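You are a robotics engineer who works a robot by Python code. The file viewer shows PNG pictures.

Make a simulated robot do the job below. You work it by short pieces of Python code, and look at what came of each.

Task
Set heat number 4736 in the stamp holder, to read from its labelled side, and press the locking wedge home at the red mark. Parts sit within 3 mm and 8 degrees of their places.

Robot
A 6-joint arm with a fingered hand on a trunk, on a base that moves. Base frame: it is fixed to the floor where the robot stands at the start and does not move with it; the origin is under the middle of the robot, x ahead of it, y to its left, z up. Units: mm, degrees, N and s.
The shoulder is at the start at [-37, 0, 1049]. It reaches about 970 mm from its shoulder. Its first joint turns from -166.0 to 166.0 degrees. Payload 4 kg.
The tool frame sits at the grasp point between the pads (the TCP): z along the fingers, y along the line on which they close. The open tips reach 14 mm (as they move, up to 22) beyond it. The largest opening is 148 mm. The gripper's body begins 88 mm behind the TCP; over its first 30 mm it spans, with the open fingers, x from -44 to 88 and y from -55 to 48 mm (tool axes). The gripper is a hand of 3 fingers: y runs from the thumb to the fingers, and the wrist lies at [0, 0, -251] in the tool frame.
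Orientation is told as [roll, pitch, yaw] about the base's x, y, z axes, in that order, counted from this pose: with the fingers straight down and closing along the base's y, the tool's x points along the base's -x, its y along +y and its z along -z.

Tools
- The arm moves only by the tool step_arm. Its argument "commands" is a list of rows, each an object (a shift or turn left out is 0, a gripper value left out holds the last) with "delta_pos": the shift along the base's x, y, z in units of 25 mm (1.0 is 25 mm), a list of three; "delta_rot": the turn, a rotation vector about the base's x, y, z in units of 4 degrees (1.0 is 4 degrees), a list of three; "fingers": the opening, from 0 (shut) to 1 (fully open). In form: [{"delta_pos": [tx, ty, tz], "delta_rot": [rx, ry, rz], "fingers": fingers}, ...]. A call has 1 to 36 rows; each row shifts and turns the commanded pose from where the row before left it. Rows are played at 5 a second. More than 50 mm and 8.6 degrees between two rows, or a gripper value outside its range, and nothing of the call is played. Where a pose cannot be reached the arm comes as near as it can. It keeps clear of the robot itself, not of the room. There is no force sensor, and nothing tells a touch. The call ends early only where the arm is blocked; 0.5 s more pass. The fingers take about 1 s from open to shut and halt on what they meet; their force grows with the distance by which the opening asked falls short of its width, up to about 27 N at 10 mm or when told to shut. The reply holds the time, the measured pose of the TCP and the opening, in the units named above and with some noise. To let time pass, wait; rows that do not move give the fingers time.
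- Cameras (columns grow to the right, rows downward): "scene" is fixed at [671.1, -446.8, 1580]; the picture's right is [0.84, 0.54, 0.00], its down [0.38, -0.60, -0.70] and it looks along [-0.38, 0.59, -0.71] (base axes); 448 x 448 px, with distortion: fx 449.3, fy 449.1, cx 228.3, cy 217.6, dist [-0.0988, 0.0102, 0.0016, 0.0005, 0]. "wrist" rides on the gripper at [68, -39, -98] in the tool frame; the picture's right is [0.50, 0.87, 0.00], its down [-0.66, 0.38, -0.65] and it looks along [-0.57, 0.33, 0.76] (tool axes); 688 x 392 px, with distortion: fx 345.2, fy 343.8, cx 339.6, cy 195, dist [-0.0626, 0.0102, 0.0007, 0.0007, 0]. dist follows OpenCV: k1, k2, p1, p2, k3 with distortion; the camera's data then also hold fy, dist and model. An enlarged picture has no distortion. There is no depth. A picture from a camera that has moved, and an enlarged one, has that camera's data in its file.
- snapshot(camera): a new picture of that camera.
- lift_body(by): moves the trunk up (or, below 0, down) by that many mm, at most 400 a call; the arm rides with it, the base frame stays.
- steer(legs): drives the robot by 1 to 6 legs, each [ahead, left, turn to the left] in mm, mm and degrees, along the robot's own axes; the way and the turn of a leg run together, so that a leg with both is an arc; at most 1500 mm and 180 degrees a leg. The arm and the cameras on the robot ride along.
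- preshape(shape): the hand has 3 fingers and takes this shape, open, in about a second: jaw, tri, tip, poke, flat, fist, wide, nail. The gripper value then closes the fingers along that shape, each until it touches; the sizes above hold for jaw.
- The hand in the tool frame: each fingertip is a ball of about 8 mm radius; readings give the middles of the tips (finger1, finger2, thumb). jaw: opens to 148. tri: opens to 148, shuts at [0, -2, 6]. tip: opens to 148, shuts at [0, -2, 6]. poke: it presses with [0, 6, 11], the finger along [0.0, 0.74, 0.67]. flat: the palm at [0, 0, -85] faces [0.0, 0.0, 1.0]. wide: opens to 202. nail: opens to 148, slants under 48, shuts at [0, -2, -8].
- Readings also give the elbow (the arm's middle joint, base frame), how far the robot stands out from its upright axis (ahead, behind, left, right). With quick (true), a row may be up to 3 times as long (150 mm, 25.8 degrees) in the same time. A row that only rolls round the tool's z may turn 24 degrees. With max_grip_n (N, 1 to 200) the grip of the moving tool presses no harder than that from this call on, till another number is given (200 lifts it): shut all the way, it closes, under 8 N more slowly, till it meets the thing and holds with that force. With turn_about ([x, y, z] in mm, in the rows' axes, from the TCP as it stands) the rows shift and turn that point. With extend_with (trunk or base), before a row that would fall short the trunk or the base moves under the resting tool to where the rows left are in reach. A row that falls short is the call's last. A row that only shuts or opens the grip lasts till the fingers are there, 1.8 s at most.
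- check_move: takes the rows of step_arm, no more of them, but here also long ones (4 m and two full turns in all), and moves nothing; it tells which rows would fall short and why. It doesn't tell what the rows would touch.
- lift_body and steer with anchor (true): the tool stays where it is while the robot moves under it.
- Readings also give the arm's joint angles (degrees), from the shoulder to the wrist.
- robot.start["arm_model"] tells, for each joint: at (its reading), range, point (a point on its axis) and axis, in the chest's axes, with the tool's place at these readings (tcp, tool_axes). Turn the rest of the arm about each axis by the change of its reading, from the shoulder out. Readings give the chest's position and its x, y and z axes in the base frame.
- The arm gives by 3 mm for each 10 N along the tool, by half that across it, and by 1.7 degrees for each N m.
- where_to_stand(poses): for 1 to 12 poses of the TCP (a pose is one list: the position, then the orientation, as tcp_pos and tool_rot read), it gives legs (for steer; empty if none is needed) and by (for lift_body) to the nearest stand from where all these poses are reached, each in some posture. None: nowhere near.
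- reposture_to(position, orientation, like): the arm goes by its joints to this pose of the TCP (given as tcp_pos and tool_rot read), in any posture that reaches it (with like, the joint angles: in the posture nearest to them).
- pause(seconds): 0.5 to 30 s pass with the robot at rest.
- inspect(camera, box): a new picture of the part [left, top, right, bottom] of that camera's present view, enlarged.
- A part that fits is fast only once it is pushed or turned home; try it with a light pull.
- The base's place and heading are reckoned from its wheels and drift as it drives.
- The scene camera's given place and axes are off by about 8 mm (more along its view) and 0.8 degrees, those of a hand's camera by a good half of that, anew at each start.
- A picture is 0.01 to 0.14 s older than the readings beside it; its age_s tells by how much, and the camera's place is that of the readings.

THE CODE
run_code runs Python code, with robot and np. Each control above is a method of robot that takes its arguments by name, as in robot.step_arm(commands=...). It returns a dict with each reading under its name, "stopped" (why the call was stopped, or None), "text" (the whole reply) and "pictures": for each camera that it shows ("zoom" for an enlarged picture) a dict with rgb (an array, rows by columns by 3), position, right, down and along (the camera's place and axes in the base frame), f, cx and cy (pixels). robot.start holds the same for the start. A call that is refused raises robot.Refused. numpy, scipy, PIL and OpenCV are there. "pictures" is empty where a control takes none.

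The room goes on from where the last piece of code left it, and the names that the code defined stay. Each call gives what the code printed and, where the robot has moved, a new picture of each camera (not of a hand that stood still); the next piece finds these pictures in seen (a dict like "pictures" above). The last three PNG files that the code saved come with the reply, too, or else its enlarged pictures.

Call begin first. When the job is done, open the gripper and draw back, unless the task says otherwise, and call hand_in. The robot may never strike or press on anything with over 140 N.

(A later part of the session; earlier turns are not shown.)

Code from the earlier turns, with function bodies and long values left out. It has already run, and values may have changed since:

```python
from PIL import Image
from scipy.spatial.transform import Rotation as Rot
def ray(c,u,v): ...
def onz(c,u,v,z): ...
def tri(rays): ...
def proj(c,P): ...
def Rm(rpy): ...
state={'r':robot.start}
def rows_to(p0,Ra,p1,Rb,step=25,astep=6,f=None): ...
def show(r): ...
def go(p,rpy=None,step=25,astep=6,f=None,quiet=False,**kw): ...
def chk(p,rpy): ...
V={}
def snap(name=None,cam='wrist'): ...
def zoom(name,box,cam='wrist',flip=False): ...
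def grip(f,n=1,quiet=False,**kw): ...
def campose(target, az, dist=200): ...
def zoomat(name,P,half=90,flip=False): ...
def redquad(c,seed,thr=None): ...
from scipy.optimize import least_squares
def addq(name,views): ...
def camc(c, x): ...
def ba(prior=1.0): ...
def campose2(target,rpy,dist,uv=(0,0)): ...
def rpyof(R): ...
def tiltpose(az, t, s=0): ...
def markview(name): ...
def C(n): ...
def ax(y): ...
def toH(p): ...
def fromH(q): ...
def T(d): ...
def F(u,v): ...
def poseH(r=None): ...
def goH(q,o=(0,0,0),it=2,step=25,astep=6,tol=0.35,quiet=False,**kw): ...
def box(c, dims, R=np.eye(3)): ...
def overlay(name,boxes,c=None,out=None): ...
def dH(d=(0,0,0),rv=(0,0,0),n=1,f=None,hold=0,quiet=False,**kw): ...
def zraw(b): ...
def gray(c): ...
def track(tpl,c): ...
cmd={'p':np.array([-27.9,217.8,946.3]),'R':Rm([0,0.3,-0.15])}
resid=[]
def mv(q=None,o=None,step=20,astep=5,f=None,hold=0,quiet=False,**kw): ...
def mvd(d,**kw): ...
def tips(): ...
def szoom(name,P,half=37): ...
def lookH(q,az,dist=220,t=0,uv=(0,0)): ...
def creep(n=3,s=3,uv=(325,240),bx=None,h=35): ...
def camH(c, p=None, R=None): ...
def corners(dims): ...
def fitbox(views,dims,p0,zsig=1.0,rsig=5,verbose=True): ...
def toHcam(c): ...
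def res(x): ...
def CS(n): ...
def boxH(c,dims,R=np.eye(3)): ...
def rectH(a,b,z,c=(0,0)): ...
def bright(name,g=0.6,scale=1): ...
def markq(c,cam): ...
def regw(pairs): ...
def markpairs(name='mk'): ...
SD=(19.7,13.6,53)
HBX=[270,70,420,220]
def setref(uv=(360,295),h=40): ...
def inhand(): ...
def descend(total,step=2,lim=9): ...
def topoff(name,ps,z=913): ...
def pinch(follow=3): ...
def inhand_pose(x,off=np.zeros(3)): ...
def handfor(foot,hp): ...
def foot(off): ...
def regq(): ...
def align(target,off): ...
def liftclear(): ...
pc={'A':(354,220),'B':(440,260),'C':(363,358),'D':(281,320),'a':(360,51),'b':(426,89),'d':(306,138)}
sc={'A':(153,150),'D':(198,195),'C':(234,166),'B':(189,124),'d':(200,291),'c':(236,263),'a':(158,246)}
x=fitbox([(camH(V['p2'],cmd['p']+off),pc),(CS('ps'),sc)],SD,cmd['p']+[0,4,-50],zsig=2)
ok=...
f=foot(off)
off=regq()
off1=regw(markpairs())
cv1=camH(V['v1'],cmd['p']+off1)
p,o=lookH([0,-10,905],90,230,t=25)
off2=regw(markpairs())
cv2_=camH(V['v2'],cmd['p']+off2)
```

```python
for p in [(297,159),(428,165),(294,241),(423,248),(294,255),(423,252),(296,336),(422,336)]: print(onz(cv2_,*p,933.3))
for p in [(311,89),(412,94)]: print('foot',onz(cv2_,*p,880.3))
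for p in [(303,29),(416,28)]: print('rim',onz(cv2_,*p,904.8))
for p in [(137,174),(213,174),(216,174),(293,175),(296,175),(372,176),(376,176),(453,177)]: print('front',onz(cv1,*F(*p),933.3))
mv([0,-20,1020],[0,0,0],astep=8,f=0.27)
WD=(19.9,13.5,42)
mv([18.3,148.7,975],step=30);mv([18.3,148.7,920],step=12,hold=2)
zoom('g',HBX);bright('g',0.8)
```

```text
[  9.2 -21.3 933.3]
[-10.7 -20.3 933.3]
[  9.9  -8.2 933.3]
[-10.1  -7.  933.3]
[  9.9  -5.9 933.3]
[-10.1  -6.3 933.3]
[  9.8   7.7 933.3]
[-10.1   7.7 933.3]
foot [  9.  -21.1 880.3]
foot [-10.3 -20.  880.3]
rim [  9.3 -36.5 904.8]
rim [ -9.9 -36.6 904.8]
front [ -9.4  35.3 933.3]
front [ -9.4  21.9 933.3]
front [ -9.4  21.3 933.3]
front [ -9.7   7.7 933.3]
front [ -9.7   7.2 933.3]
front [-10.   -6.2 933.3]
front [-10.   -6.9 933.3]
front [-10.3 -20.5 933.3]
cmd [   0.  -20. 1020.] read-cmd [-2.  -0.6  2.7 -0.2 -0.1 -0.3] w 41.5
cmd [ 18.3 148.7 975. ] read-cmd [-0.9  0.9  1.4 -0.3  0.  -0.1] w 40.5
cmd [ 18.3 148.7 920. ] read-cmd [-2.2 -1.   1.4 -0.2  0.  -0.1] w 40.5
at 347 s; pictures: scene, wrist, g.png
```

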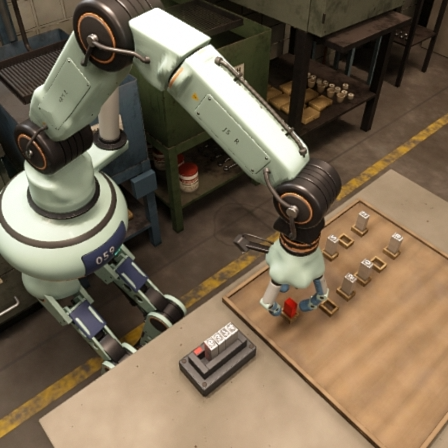

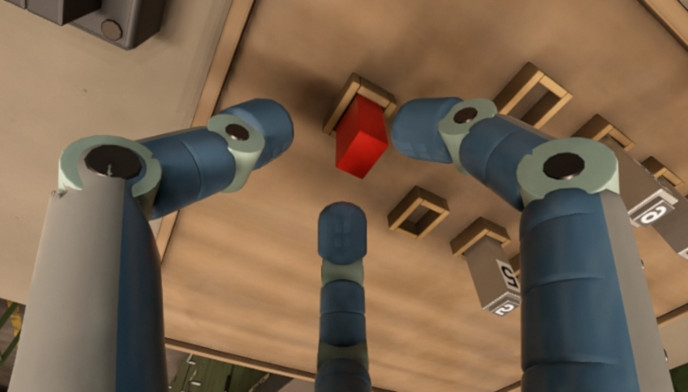

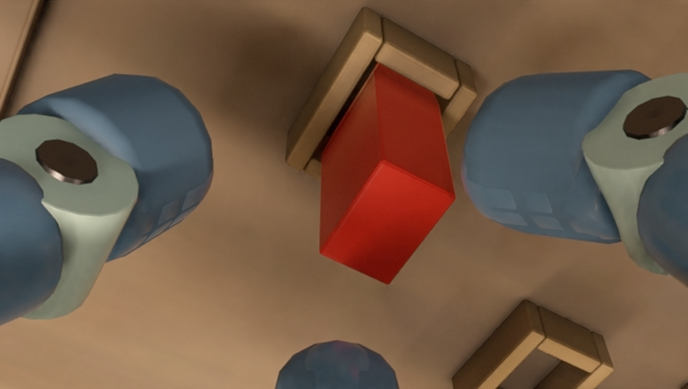

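```python
d=topoff('g',[(382,160),(456,197),(390,285),(319,252)],z=901.3)
mvd([d[0]+0.3,d[1]-8.3,0]);mv([cmd['p'][0],cmd['p'][1],900],step=5,hold=2)
zoom('g',HBX);bright('g',0.8)
```

```text
[[  8.8 151.8 901.3]
 [  8.7 165.2 901.3]
 [ 28.5 165.6 901.3]
 [ 28.4 151.9 901.3]] offset [  0.3  10.  -18.7] yaw 0.7542171456936518 0.036077196757037584
cmd [ 18.9 150.4 920. ] read-cmd [-2.3 -0.8  0.3 -0.2  0.  -0.1] w 40.5
cmd [ 18.9 150.4 900. ] read-cmd [-0.5 -0.6  1.4 -0.2 -0.1 -0.1] w 40.5
at 349 s; pictures: scene, wrist, g.png
```

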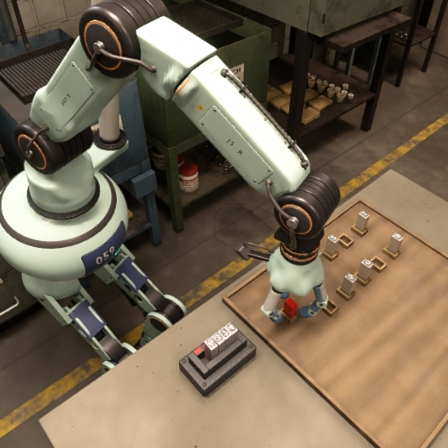

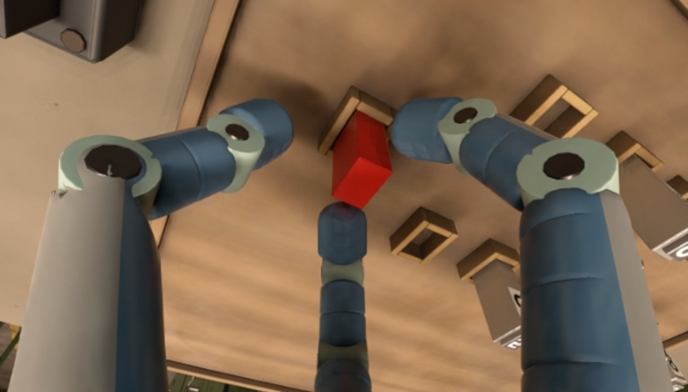

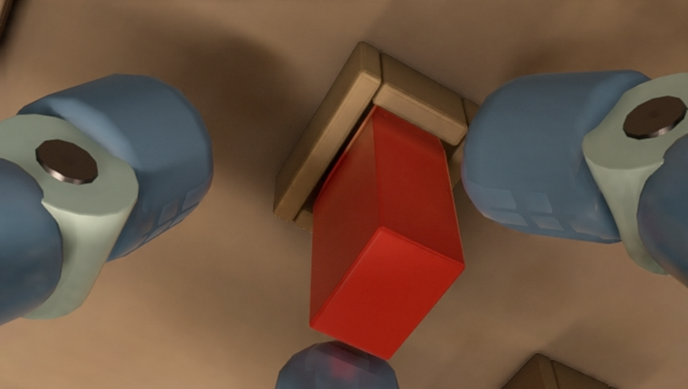

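```python
d=topoff('g',[(382,226),(466,265),(390,360),(309,326)],z=901.3)
if abs(d[0]+0.3)<1.3 and abs(d[1]-8.2)<1.3:
    pinch(3)
```

```text
[[  8.1 151.8 901.3]
 [  7.9 165.1 901.3]
 [ 28.2 165.7 901.3]
 [ 28.3 151.9 901.3]] offset [-0.8  8.3  1.3] yaw 0.8168281253762923 0.5893528432398029
tips [[19.5, 11.6, 6.6], [-19.9, 12.3, 6.0], [0.4, -24.0, 5.1]] r [22.7 23.4 24. ] w 30.6
tips [[16.3, 5.8, 6.5], [-15.7, 5.7, 5.5], [-0.3, -10.7, 4.3]] r [17.3 16.7 10.7] w 15.9
cmd [ 18.9 153.4 906. ] read-cmd [-0.6 -1.1  1.9 -0.2 -0.1 -0.1] w 17.0
tips [[16.3, 5.8, 6.5], [-15.7, 5.7, 5.5], [0.1, -10.5, 2.9]] r [17.3 16.7 10.5] w 17.0
at 355 s; pictures: scene, wrist, u1.png, u2.png
```

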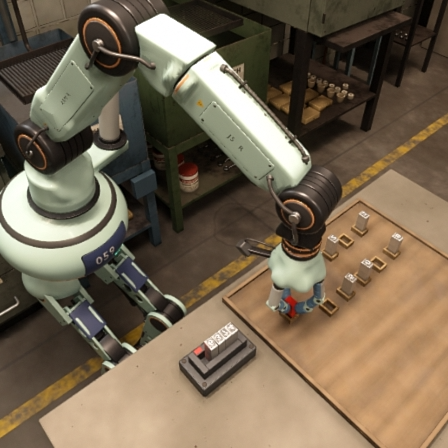

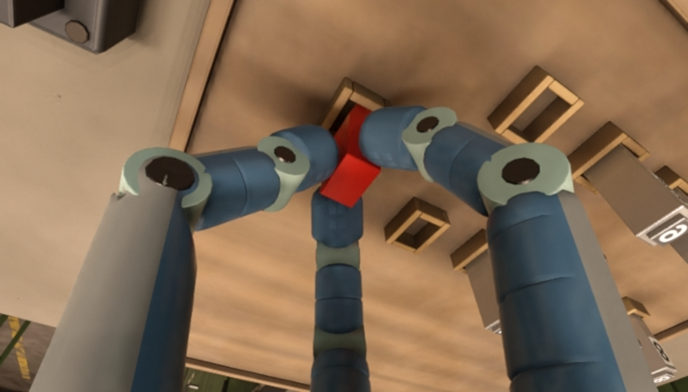

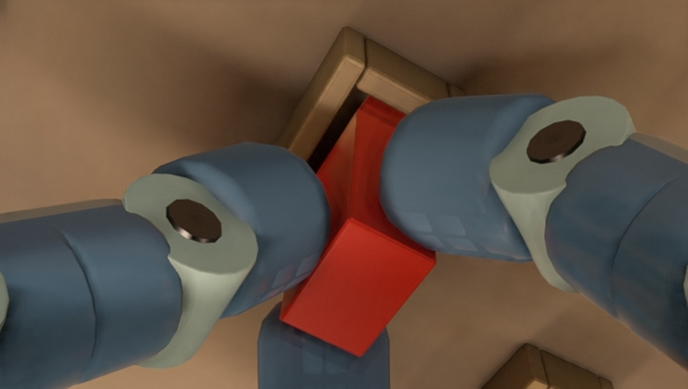

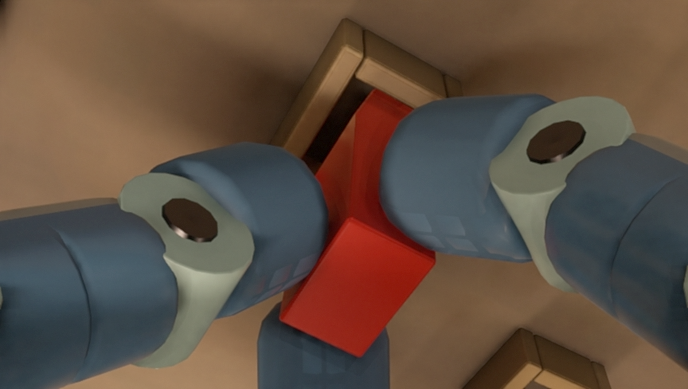

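```python
def wtop():
    c=zraw(HBX);im=c['rgb'].astype(float);m=(im[...,0]>1.8*im[...,1])&(im[...,0]>1.8*im[...,2])&(im[...,0]>60)
    m[:250]=False;m[:,:250]=False;m[:,470:]=False
    v,u=np.nonzero(m)
    # outer edges of the top face: back edge and left edge
    return np.array([np.percentile(-0.42*u+0.91*v,99.5),np.percentile(0.8*u+0.6*v,99.5)])
w0=wtop()
for i in range(2):
    state['r']=robot.pause(seconds=1.5);s=wtop()-w0;print(s)
if np.linalg.norm(s)<6:
    mvd([0,0,8],step=2,hold=2);s=wtop()-w0;print(s)
    if np.linalg.norm(s)<8: mvd([0,0,30],step=5,hold=3);tips();print(wtop()-w0)
zoom('l',HBX);bright('l',0.7);szoom('ls',fromH(cmd['p']+[0,6,-25]));bright('ls',0.7)
```

```text
[-0.7 -1. ]
[-0.8 -0.8]
cmd [ 18.9 153.4 914. ] read-cmd [-0.9 -0.1  1.9 -0.2 -0.1 -0.1] w 16.1
[-0.8 -1. ]
cmd [ 18.9 153.4 944. ] read-cmd [-1.7 -1.5  1.1 -0.2 -0.1 -0.1] w 16.4
tips [[14.8, 6.3, 6.1], [-15.4, 6.9, 6.1], [-0.1, -11.2, 4.9]] r [16.1 16.9 11.2] w 16.4
[-0.2 -0.4]
at 361 s; pictures: scene, wrist, l.png, ls.png
```

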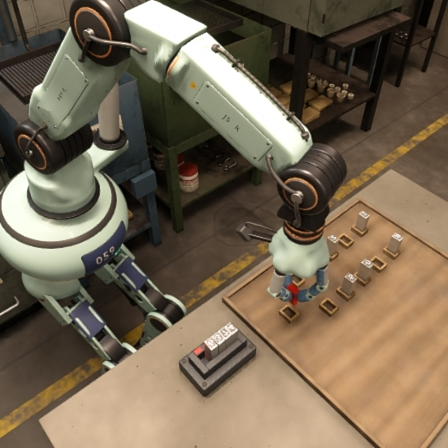

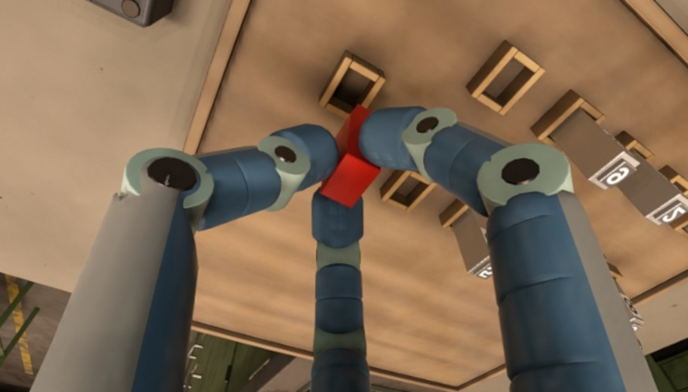

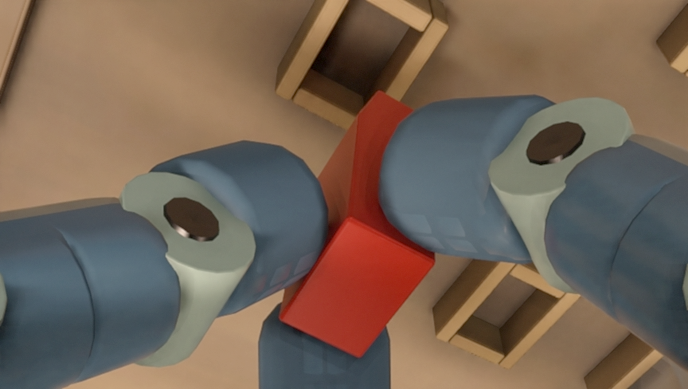

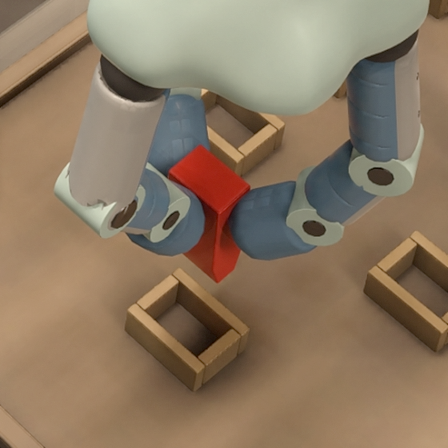

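```python
def wpts(t,wf,a=20,b=13.6,h=42):
    K={}
    for k,(x,y) in {'A':(-1,-1),'B':(-1,1),'C':(1,1),'D':(1,-1)}.items():
        K[k]=np.array([x*a/2,y*b/2,h]);K[k.lower()+'1']=np.array([x*a/2,y*b/2,t]);K[k.lower()]=np.array([x*a/2,y*wf/2,0])
    return K
def fitw(views,p0,zsig=1.0,free=False):
    def res(x):
        K=wpts(x[6],x[7]);R=Rot.from_rotvec(x[3:6],degrees=True).as_matrix();out=[[(x[2]-p0[2])/zsig,(x[6]-12)/5,(x[7]-8)/3],x[3:6]/8,x[8:]/(2 if free else 0.01)]
        for i,(c,d) in enumerate(views):
            for k,uv in d.items(): out.append((proj(c,R@K[k]+x[:3]+(x[8:] if i else 0))[0]-uv)/1.5)
        return np.concatenate(out)
    s=least_squares(res,np.r_[p0,0,0,0,12,8,0,0,0]);x=s.x
    print(np.round(x,2).tolist(),'\nsd',np.round(np.sqrt(np.diag(np.linalg.inv(s.jac.T@s.jac))),2).tolist(),'\nres',np.round(s.fun[9:]*1.5,1).tolist());return x
pc={'A':(351,216),'B':(435,259),'C':(361,358),'D':(279,319),'a1':(356,115),'a':(379,89)}
sc={'A':(169,173),'D':(215,213),'C':(250,185),'B':(201,146),'d':(218,282),'d1':(213,256)}
x=fitw([(camH(V['l']),pc),(CS('ls'),sc)],cmd['p']+[0,7,-41],free=True)
im=V['ls']['rgb'][130:300,150:290];Image.fromarray((255*(im/255.)**.7).astype(np.uint8)).resize((140*4,170*4),Image.BICUBIC).save('wz.png')
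```

```text
[17.93, 159.2, 904.79, 3.48, 0.32, 0.58, 14.9, 6.17, -0.51, 0.83, -1.19] 
sd [0.37, 0.44, 0.56, 0.53, 0.35, 0.48, 0.53, 0.82, 0.85, 0.96, 1.6] 
res [-2.5, -0.5, 2.0, 1.4, 0.3, -2.7, -0.3, -1.6, 0.5, 3.8, 0.2, -0.8, -1.4, -2.9, 3.4, -0.4, 0.3, 0.1, -1.5, -2.7, -0.3, -0.6, -0.6, 6.5]
at 361 s; pictures: wz.png
```

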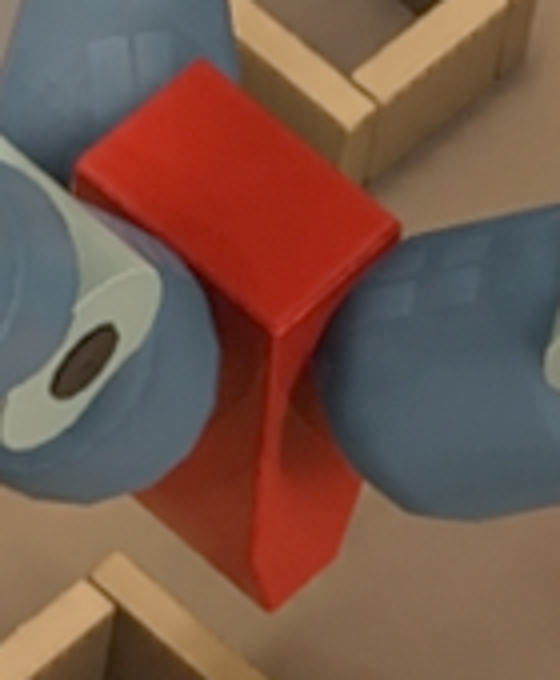

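```python
sc={'A':(168.1,171.6),'D':(218.9,212.9),'C':(249.9,186.9),'B':(200.4,144.1),'d':(217.6,282.9),'d1':(212.1,270.9),'c':(234.1,268.1)}
x=fitw([(camH(V['l']),pc),(CS('ls'),sc)],cmd['p']+[0,7,-41],free=True)
hp=inhand_pose(x[:6])
p,o=handfor([0.5,-31,946],hp);print(p,o)
mv([cmd['p'][0],cmd['p'][1],p[2]],step=8)
mv(p,o,step=14);tips();print(wtop()-w0)
p,o=handfor([0.5,-33,914],hp);mv([p[0],p[1],cmd['p'][2]]);mv(p,o,step=6,hold=3)
zoom('p2',HBX);bright('p2');szoom('ps',fromH([0,-25,922]),37);bright('ps');snap('full')
```

```text
[18.76, 159.77, 904.09, 3.73, -0.03, 0.56, 12.18, 6.95, -0.54, -0.11, 0.02] 
sd [0.37, 0.31, 0.56, 0.34, 0.33, 0.46, 0.52, 0.5, 0.83, 0.95, 1.6] 
res [-2.2, 0.5, 1.5, 2.2, 0.4, -2.1, 0.5, -1.1, 1.5, -1.3, -1.6, 1.5, -0.3, -0.2, -0.3, 0.9, 0.7, -0.8, -0.7, 0.3, 0.4, 0.6, 0.7, -2.3, -0.3, 1.5]
[  0.6 -34.8 986.2] [-3.7  0.  -0.6]
cmd [ 18.9 153.4 986.2] read-cmd [-1.1 -2.3  2.9 -0.2 -0.1 -0.1] w 16.4
cmd [  0.6 -34.8 986.2] read-cmd [-1.1  1.6  1.7 -0.4 -0.1 -0. ] w 16.4
tips [[14.7, 7.1, 6.4], [-15.4, 6.9, 6.1], [-0.1, -11.2, 4.9]] r [16.3 16.9 11.2] w 16.4
[-0.1  0.8]
cmd [  0.6 -36.8 986.2] read-cmd [-1.4  1.5  1.5 -0.4 -0.1  0.1] w 16.3
cmd [  0.6 -36.8 954.2] read-cmd [-0.2  0.6  2.7 -0.4 -0.1  0.1] w 17.1
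at 369 s; pictures: scene, wrist, p2.png, ps.png
```

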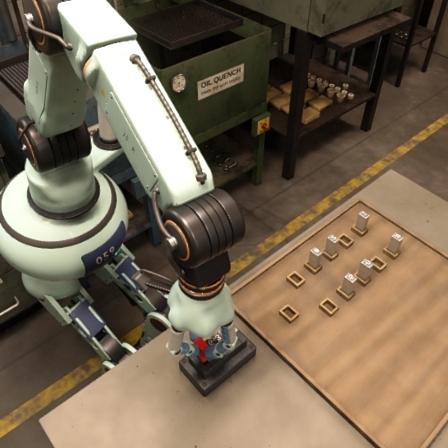

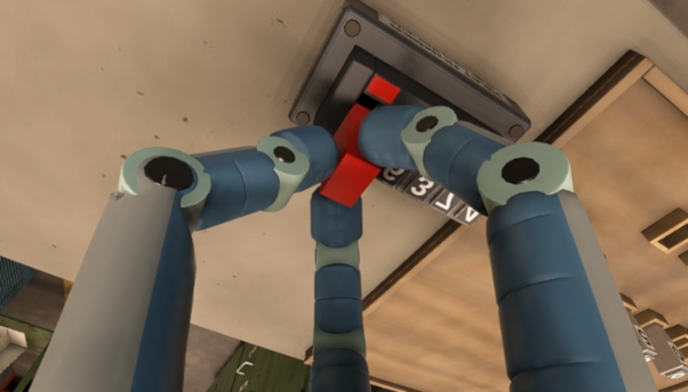

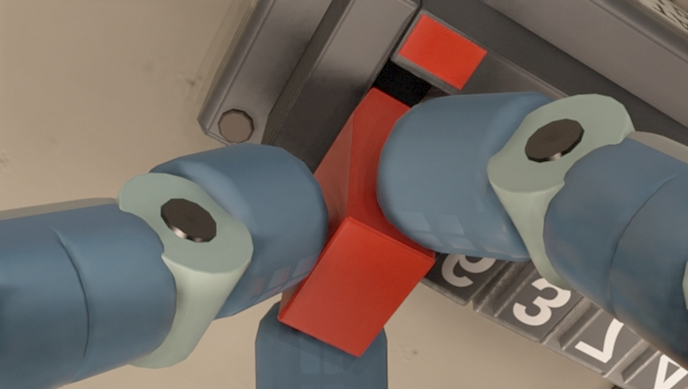

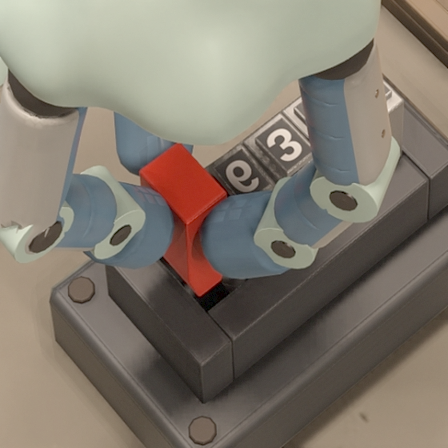

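```python
off=regw(markpairs())
im=V['ps']['rgb'][135:305,120:260];Image.fromarray((255*(im/255.)**.7).astype(np.uint8)).resize((140*4,170*4),Image.BICUBIC).save('wz.png')
bright('mk',1.0)
```

```text
hand offset [0.68, -0.59, 0.71] res [-0.6, -0.9, 1.1, 0.7, 1.1, 0.6, -1.6, -0.1]
at 369 s; pictures: wz.png, mk.png
```

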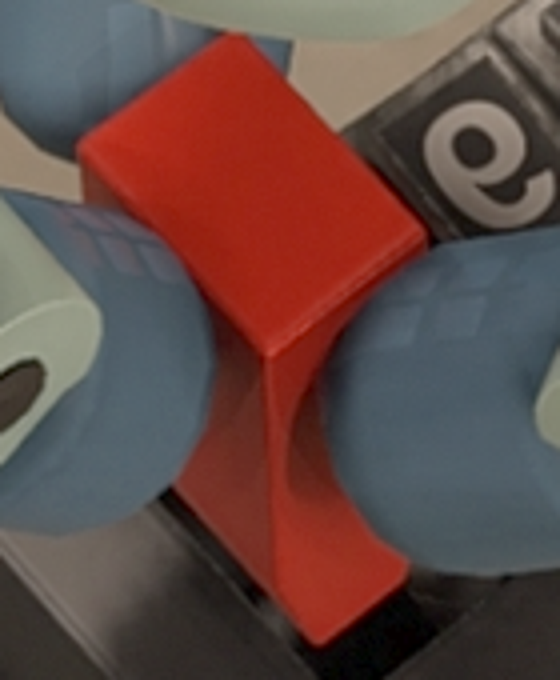

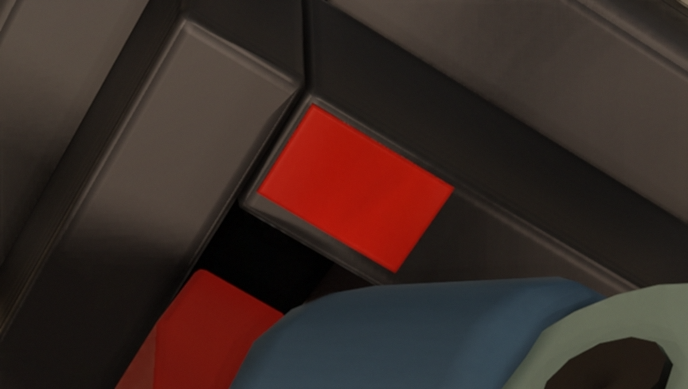

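```python
cr=lambda u,v:((u+.5)/4-.5+120,(v+.5)/4-.5+135)
sc={'A':cr(77,146),'B':cr(235,27),'C':cr(431,243),'D':cr(268,357),'d1':cr(275,600),'d':cr(316,648),'c':cr(409,579)}
pc={'A':(349,216),'B':(435,258),'C':(360,357),'D':(277,319),'a1':(353,112),'a':(374,86)}
x=fitw([(camH(V['p2'],cmd['p']+off),pc),(CS('ps'),sc)],cmd['p']+[0,4,-40],zsig=2)
hp=inhand_pose(x[:6],off);print(foot(off))
```

```text
[0.73, -34.59, 915.59, -0.86, -0.11, -0.06, 11.92, 7.48, -0.0, 0.0, 0.0] 
sd [0.19, 0.19, 0.19, 0.29, 0.32, 0.42, 0.47, 0.43, 0.01, 0.01, 0.01] 
res [-0.9, 0.2, 1.6, 2.6, 0.8, -0.9, 1.1, -0.3, 1.4, -1.2, -1.8, 1.0, -1.2, 1.9, -0.1, 1.4, -1.4, -0.8, -1.4, 1.8, 0.7, -2.2, 0.8, 0.5, -1.0, 0.9]
[  0.7 -34.6 915.6]
at 369 s; pictures: none, as the robot has not moved
```

```python
f=foot(off);p,o=handfor(np.array([0.5,-30.0,908.5])-off,hp);print(p,o)
mv(p,o,step=2.5,hold=3)
off=regw(markpairs());print(foot(off));bright('mk',1.0)
zoom('p2',HBX);bright('p2');szoom('ps',fromH([0,-25,922]),37);bright('ps')
```

```text
[  0.5 -32.8 947.1] [-2.9  0.1 -0.5]
cmd [  0.5 -32.8 947.1] read-cmd [-0.7  0.2  2.  -0.6 -0.2 -0.1] w 17.2
hand offset [0.36, -1.14, 0.72] res [-0.7, -0.8, 1.4, 0.7, 0.8, 0.5, -1.5, -0.3]
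[  0.2 -30.5 908.5]
at 370 s; pictures: scene, wrist, mk.png, p2.png, ps.png
```

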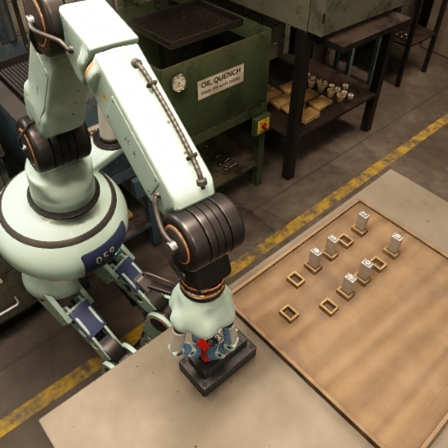

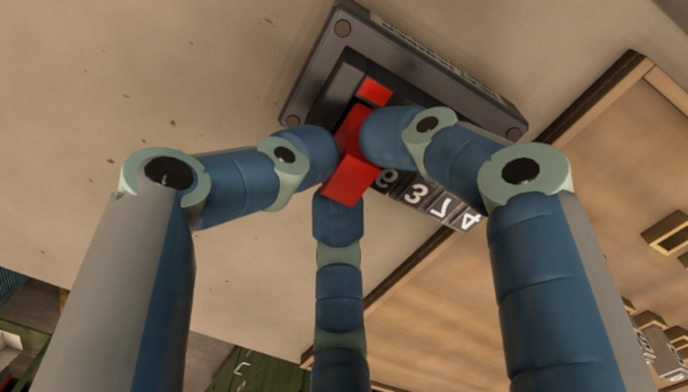

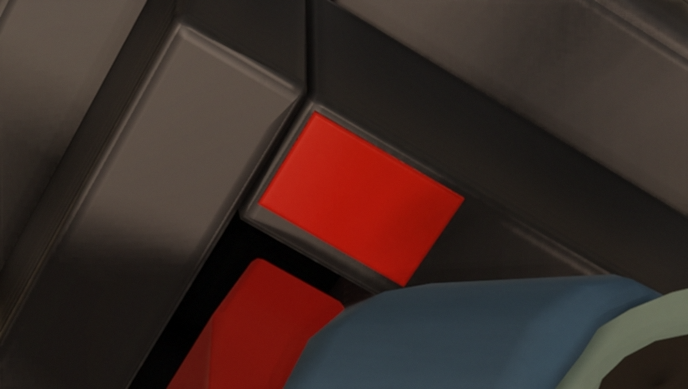

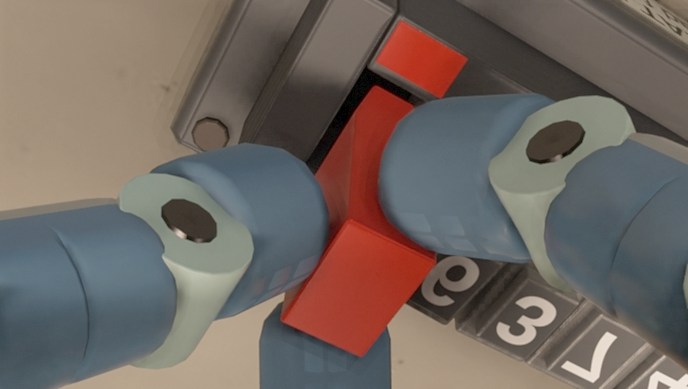

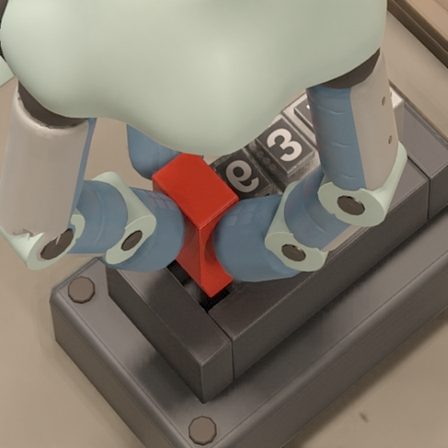

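```python
w0=wtop()
def wdesc(total,step=2,lim=5):
    n=int(round(total/step))
    for i in range(n):
        mvd([0,0,-total/n],quiet=True,hold=1);s=wtop()-w0;print(np.round(cmd['p'],1),np.round(resid[-1][:3],1),'shift',np.round(s,1),state['r']['grip_width'])
        if np.linalg.norm(s)>lim: print('moved in hand');return False
    return True
mvd([0.4,1.3,-1.5],hold=2,quiet=True)
ok=wdesc(12)
zoom('p2',HBX);bright('p2');szoom('ps',fromH([0,-25,922]),37);bright('ps')
```

```text
[  0.9 -31.5 943.6] [ 0.2 -0.2  0.8] shift [-0.7 -0.6] 15.9
[  0.9 -31.5 941.6] [-0.6 -0.5  1. ] shift [-0.7 -0.4] 15.9
[  0.9 -31.5 939.6] [-1.   1.   2.2] shift [-0.9 -0.2] 16.1
[  0.9 -31.5 937.6] [-0.8  0.7  2.4] shift [-0.8 -0.6] 16.1
[  0.9 -31.5 935.6] [-2.7 -1.2  1.8] shift [-0.8 -0.2] 16.2
[  0.9 -31.5 933.6] [-1.2 -0.2  1.2] shift [0.  1.8] 16.2
at 375 s; pictures: scene, wrist, p2.png, ps.png
```

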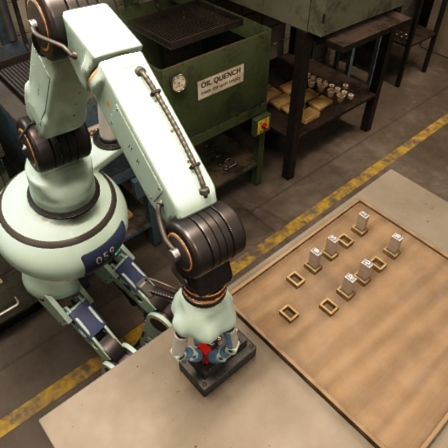

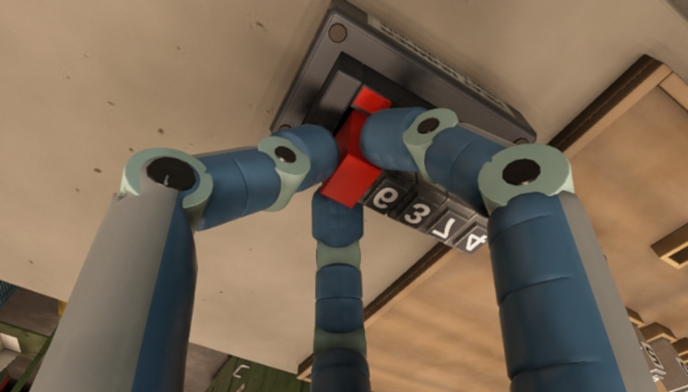

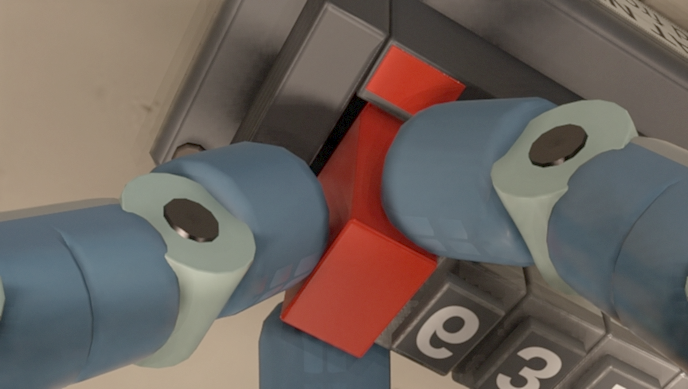

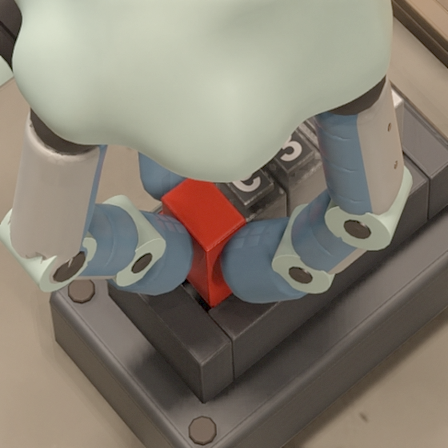

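```python
ok=wdesc(14,lim=6)
zoom('p2',HBX);bright('p2');szoom('ps',fromH([0,-25,915]),37);bright('ps')
```

```text
[  0.9 -31.5 931.6] [-0.8 -0.4 -0.4] shift [0.1 1.6] 16.2
[  0.9 -31.5 929.6] [-0.4 -0.5  1.9] shift [0.1 1.6] 16.7
[  0.9 -31.5 927.6] [-0.2 -1.1  1.8] shift [0.3 1.4] 16.7
[  0.9 -31.5 925.6] [-0.5 -0.2  1.3] shift [ 0.3 17.2] 16.7
moved in hand
at 377 s; pictures: scene, wrist, p2.png, ps.png
```

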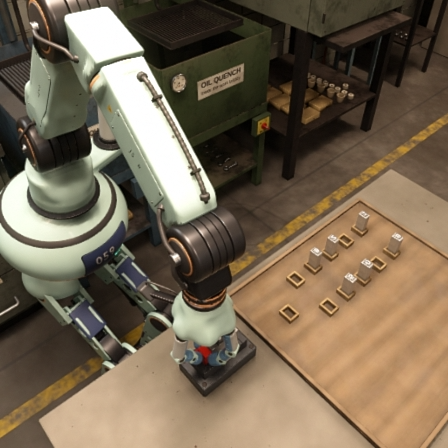

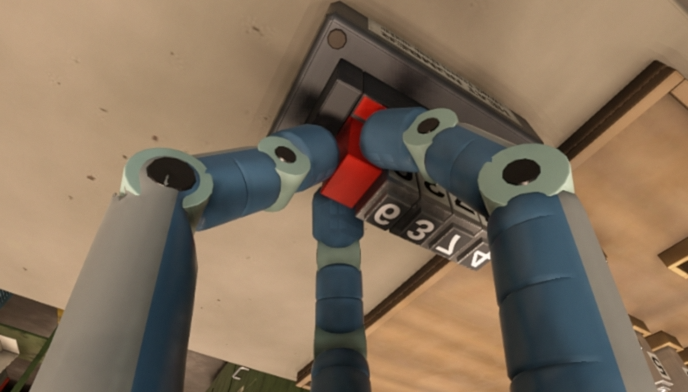

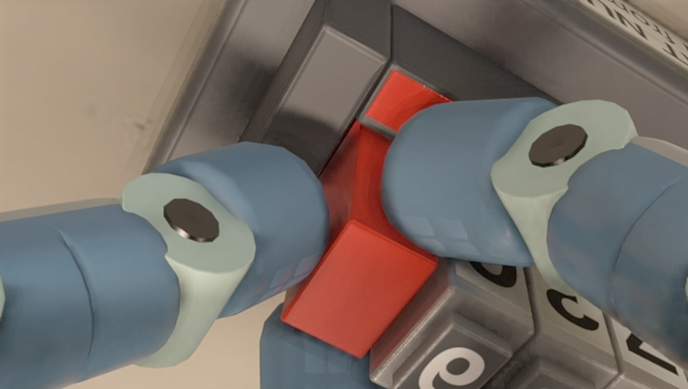

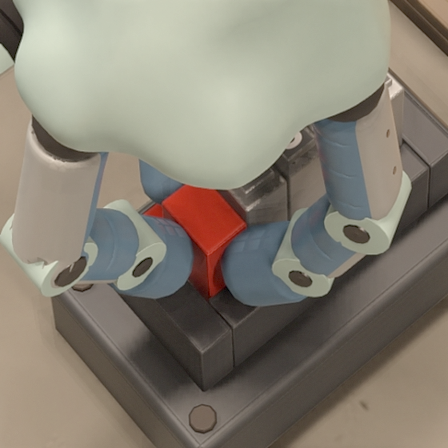

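```python
setref((350,228),22)
ok=descend(6,step=1.5,lim=5)
zoom('p2',HBX);bright('p2');szoom('ps',fromH([0,-25,915]),37);bright('ps')
```

```text
[  0.9 -31.5 924.1] [-0.8 -0.2  0.2] shift [ 0.2 -0. ] 16.4
[  0.9 -31.5 922.6] [-1.1 -0.5  0.9] shift [ 1.8 -0.5] 16.7
[  0.9 -31.5 921.1] [-0.9 -1.   1.7] shift [ 2.  -0.7] 16.7
[  0.9 -31.5 919.6] [-0.5 -0.2  1.5] shift [ 3.8 -0.1] 16.7
at 380 s; pictures: scene, wrist, p2.png, ps.png
```

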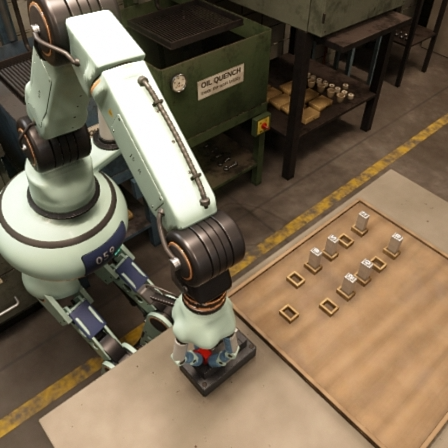

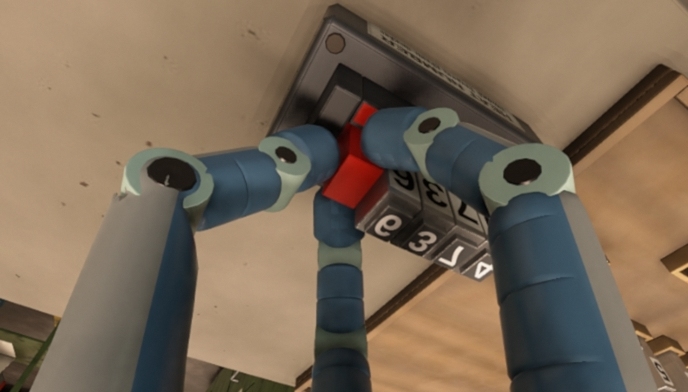

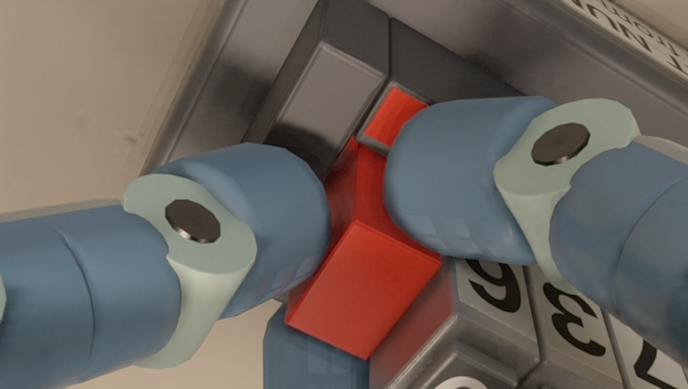

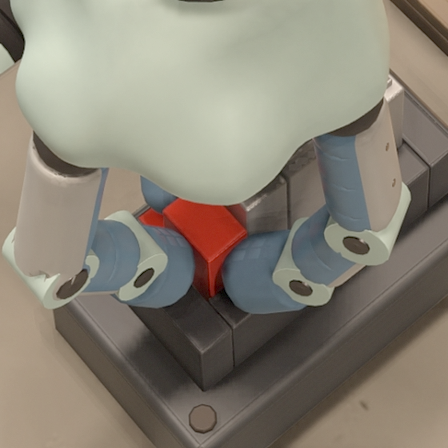

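```python
ok=descend(1.5,step=1.5,lim=8)
grip(0.24,n=5);tips()
mvd([0,0,50],step=6)
szoom('ps',fromH([0,-15,915]),37);bright('ps')
p,o=lookH([0,0,912],0,230)
mv(p,o,f=1.0,hold=2)
zoomat('v1',fromH([0,0,912]),100,flip=True);off1=regw(markpairs());cv1=camH(V['v1'],cmd['p']+off1)
szoom('ps2',fromH([0,-15,915]),37);bright('ps2')
```

```text
[  0.9 -31.5 918.1] [-0.8 -0.6  2.7] shift [2.3 2.1] 16.7
f 0.24 w 35.8 [[23.2, 13.0, 6.2], [-24.6, 13.8, 6.0], [0.1, -25.5, 7.0]] [451.8, -173.1, 919.8]
tips [[23.2, 13.0, 6.2], [-24.6, 13.8, 6.0], [0.1, -25.5, 7.0]] r [26.6 28.2 25.5] w 35.8
cmd [  0.9 -31.5 968.1] read-cmd [-1.  -1.1  2.8 -0.3  0.1 -0.1] w 34.4
cmd [-72.2  -0.3 987.8] read-cmd [-0.9  0.   2.1 -0.4 -0.3 -0.3] w 147.8
hand offset [0.27, -0.65, 0.42] res [-1.3, -0.6, 1.7, 0.5, 0.9, 0.1, -1.4, 0.2]
at 386 s; pictures: scene, wrist, ps.png, v1.png, ps2.png
```

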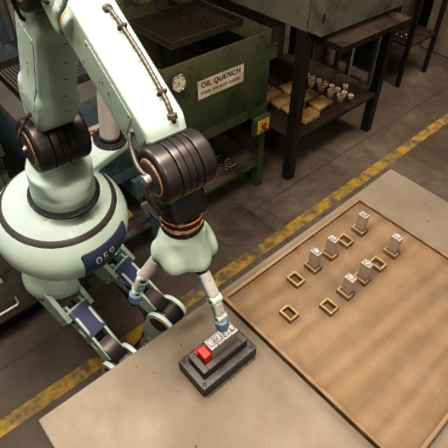

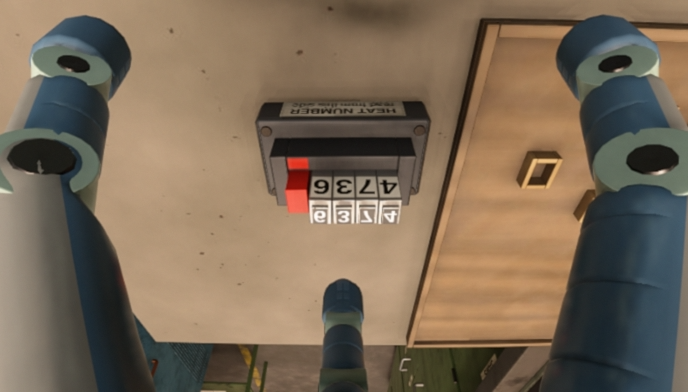

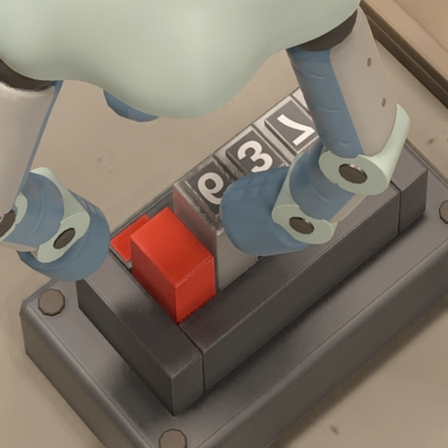

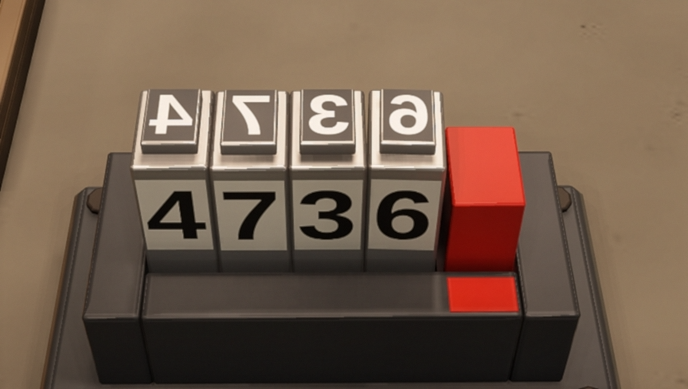

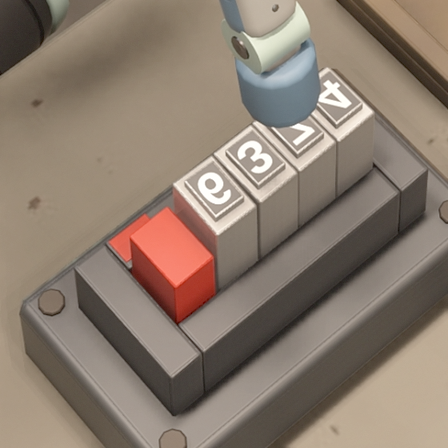

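```python
def wedge_top(cw,wp,cs,sp):
    out=[]
    for k in wp:
        p,e=tri([ray(cw,*F(*wp[k])),ray(cs,*sp[k])]);print(k,p,np.array(e));out.append(p)
    print('mean',np.round(np.mean(out,0),2).tolist())
wedge_top(cv1,{'A':(526,206),'B':(451,206),'C':(446,127),'D':(514,127)},CS('ps2'),{'A':(131,237),'D':(175,287),'C':(214,256),'B':(168,208)})
wedge_top(cv1,{'A':(445,169),'B':(368,168),'D':(441,93)},CS('ps2'),{'A':(174,182),'D':(218,230),'B':(212,156)})
V['before']=V['ps2']
mv([0,-45,1000],[0,0,0])
r=robot.preshape(shape='poke');state['r']=r;tips()
robot.pause(seconds=1);state['r']=robot.pause(seconds=0.5);tips()
szoom('pk',fromH([0,-45,1010]),60)
```

```text
A [ -9.7 -35.6 923. ] [0.5 0.5]
B [ -9.7 -22.2 922.9] [0.1 0.1]
C [  9.9 -22.3 923.6] [0.4 0.4]
D [  9.9 -35.7 923.5] [0.2 0.2]
mean [0.1, -28.93, 923.23]
A [-10.  -19.9 933.5] [0.5 0.5]
B [ -9.4  -6.6 933. ] [0.3 0.3]
D [  9.  -20.2 933.8] [0.7 0.7]
mean [-3.43, -15.55, 933.42]
cmd [   0.  -45. 1000.] read-cmd [-1.1  0.2  0.3 -0.3  0.3  0. ] w 147.8
tips [[14.7, 8.7, -30.2], [-14.7, 8.7, -30.3], [0.3, 3.5, 5.5]] r [17.1 17.1  3.5] w 0.2
tips [[16.8, 8.5, -32.1], [-16.6, 9.6, -32.0], [-0.1, -0.6, 5.9]] r [18.8 19.2  0.6] w 0.2
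at 391 s; pictures: scene, wrist, pk.png
```

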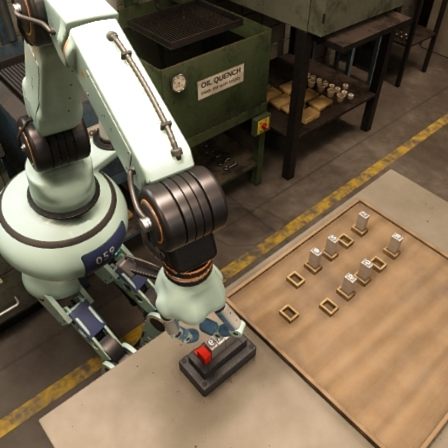

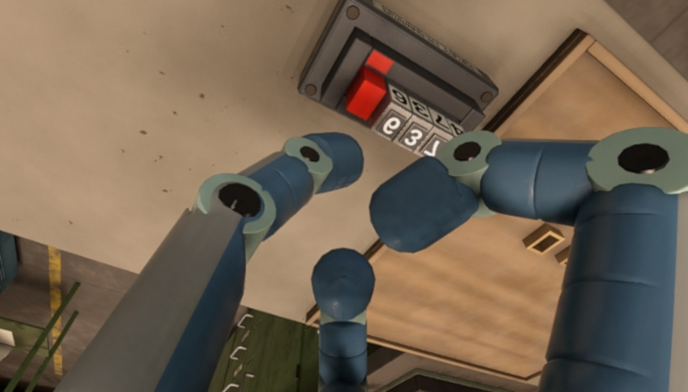

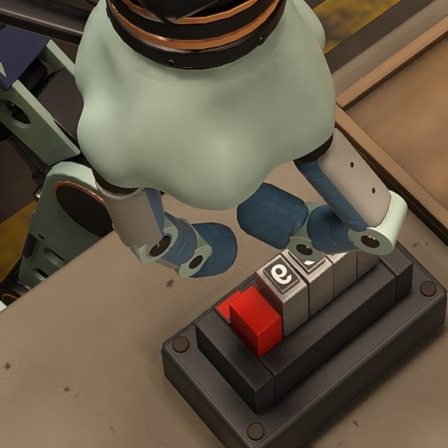

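```python
mv([0.5,-30,960],step=10);mv([0.5,-30,939],step=4,hold=3);tips()
zoom('p2',HBX);bright('p2');szoom('ps',fromH([0,-25,925]),37);bright('ps')
```

```text
cmd [  0.5 -30.  960. ] read-cmd [-2.5  0.4  0.6 -0.4  0.1 -0.1] w 0.2
cmd [  0.5 -30.  939. ] read-cmd [-0.6  1.4  1.1 -0.3  0.1 -0.2] w 0.2
tips [[16.8, 8.5, -32.1], [-16.6, 9.6, -32.0], [-0.1, -0.6, 5.9]] r [18.8 19.2  0.6] w 0.2
at 394 s; pictures: scene, wrist, p2.png, ps.png
```

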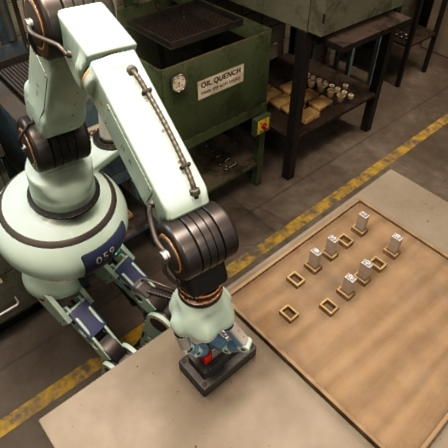

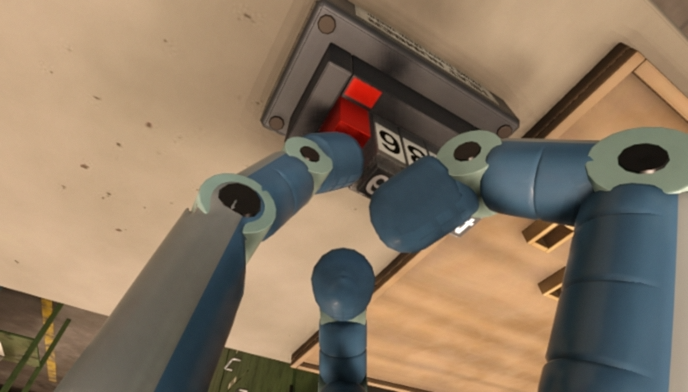

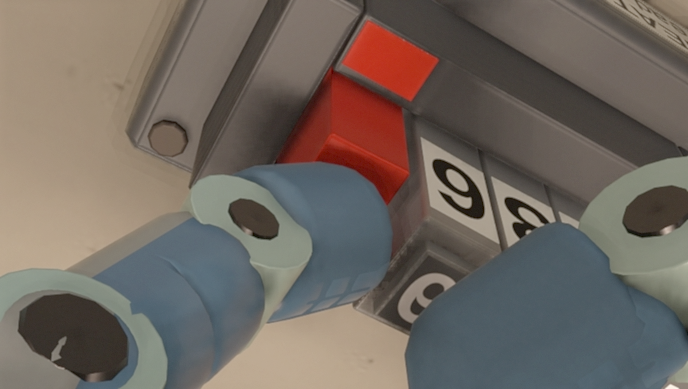

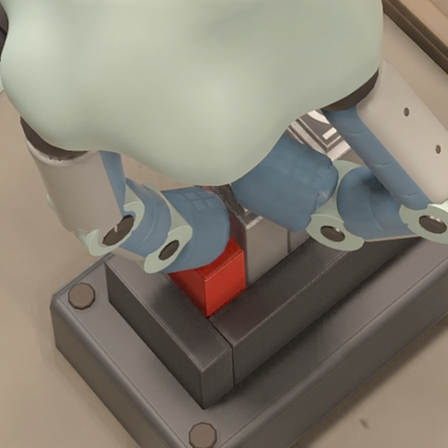

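```python
mvd([0,-1.5,0],quiet=True)
for i in range(6):
    mvd([0,0,-2],hold=2,quiet=True);off=regq();print(cmd['p'],np.round(resid[-1],1),state['r']['fingertips'][2],off)
zoom('p2',HBX);bright('p2');szoom('ps',fromH([0,-25,925]),37);bright('ps')
```

```text
[  0.5 -31.5 937. ] [-1.1  1.   2.  -0.3  0.1 -0.2] [-0.1, -0.6, 5.9] [-0.2 -0.   0.7]
[  0.5 -31.5 935. ] [-1.   0.7  3.6 -0.4  0.  -0.1] [-0.1, -0.6, 5.9] [ 0.3 -0.1  1.3]
[  0.5 -31.5 933. ] [-1.9  0.   3.7 -0.4  0.  -0.1] [0.3, -0.5, 5.2] [ 0.5 -0.3  1.8]
[  0.5 -31.5 931. ] [-1.9 -0.3  6.  -0.4 -0.1 -0.1] [0.2, 1.1, 4.9] [ 1.1 -0.3  2.8]
[  0.5 -31.5 929. ] [-1.  -1.2  7.9 -0.4 -0.1 -0.1] [0.2, 1.1, 4.9] [ 1.5 -0.2  3.6]
[  0.5 -31.5 927. ] [-1.  -1.2  9.7 -0.3 -0.1 -0.1] [0.2, 1.1, 4.9] [2.  0.1 4.3]
at 400 s; pictures: scene, wrist, p2.png, ps.png
```

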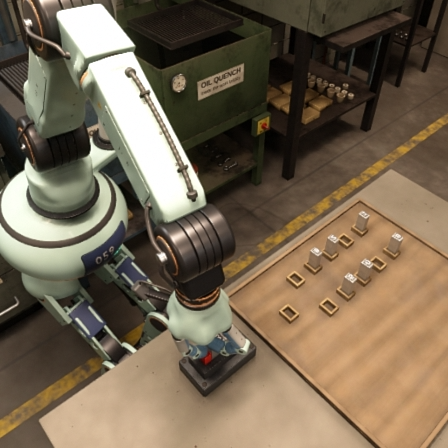

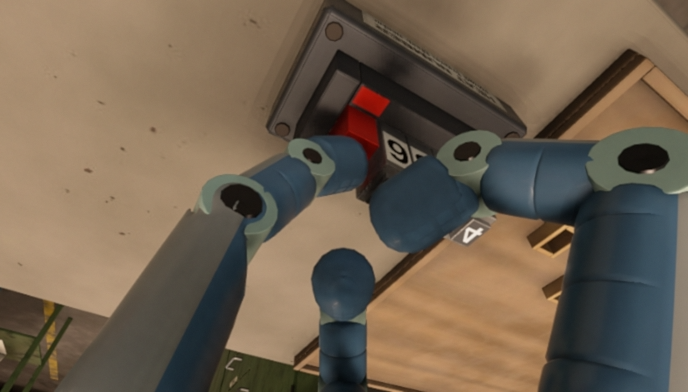

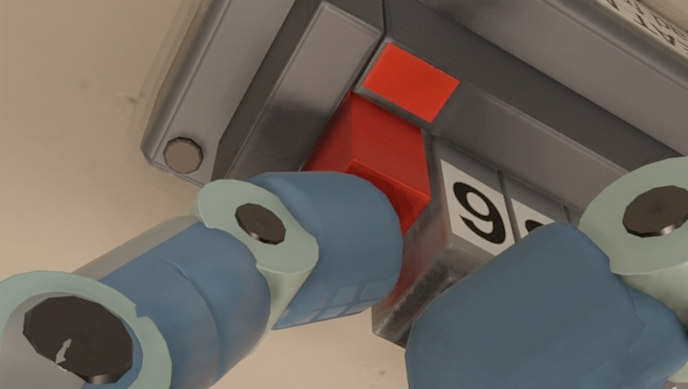

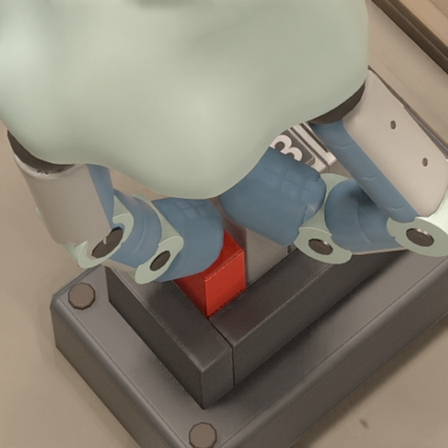

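```python
state['r']=robot.pause(seconds=1.0)
mv([0.5,-31.5,940],step=3);mv([0.5,-33,985],step=10)
r=robot.preshape(shape='jaw');state['r']=r
p,o=lookH([0,0,912],0,230)
mv(p,o,f=1.0,hold=2)
zoomat('v1',fromH([0,0,912]),100,flip=True);off1=regw(markpairs());cv1=camH(V['v1'],cmd['p']+off1)
szoom('ps2',fromH([0,-15,915]),37);bright('ps2')
def cmpshift(a,b,uv,h=16):
    tpl=gray(V[a])[uv[1]-h:uv[1]+h,uv[0]-h:uv[0]+h]
    sub={'rgb':V[b]['rgb'][uv[1]-h-20:uv[1]+h+20,uv[0]-h-20:uv[0]+h+20]}
    return np.round(track(tpl,sub)-20,2).tolist()
for nm,uv in {'wedge D':(175,287),'wedge A':(135,240),'six':(212,188),'screw':(51,301)}.items(): print(nm,cmpshift('before','ps2',uv))
```

```text
cmd [  0.5 -31.5 940. ] read-cmd [-0.5 -0.3  1.4 -0.4  0.2 -0.1] w 0.2
cmd [  0.5 -33.  985. ] read-cmd [-1.   0.9  2.2 -0.4  0.2 -0.1] w 0.2
cmd [-72.2  -0.3 987.8] read-cmd [ 0.4  0.5  1.7 -0.2 -0.4 -0.1] w 147.7
hand offset [1.49, -0.15, 0.43] res [-1.1, -0.2, 1.1, 0.2, 0.8, -0.1, -0.9, 0.3]
wedge D [1.39, -1.07]
wedge A [1.25, -0.98]
six [0.1, -0.06]
screw [0.09, -0.0]
at 406 s; pictures: scene, wrist, v1.png, ps2.png
```

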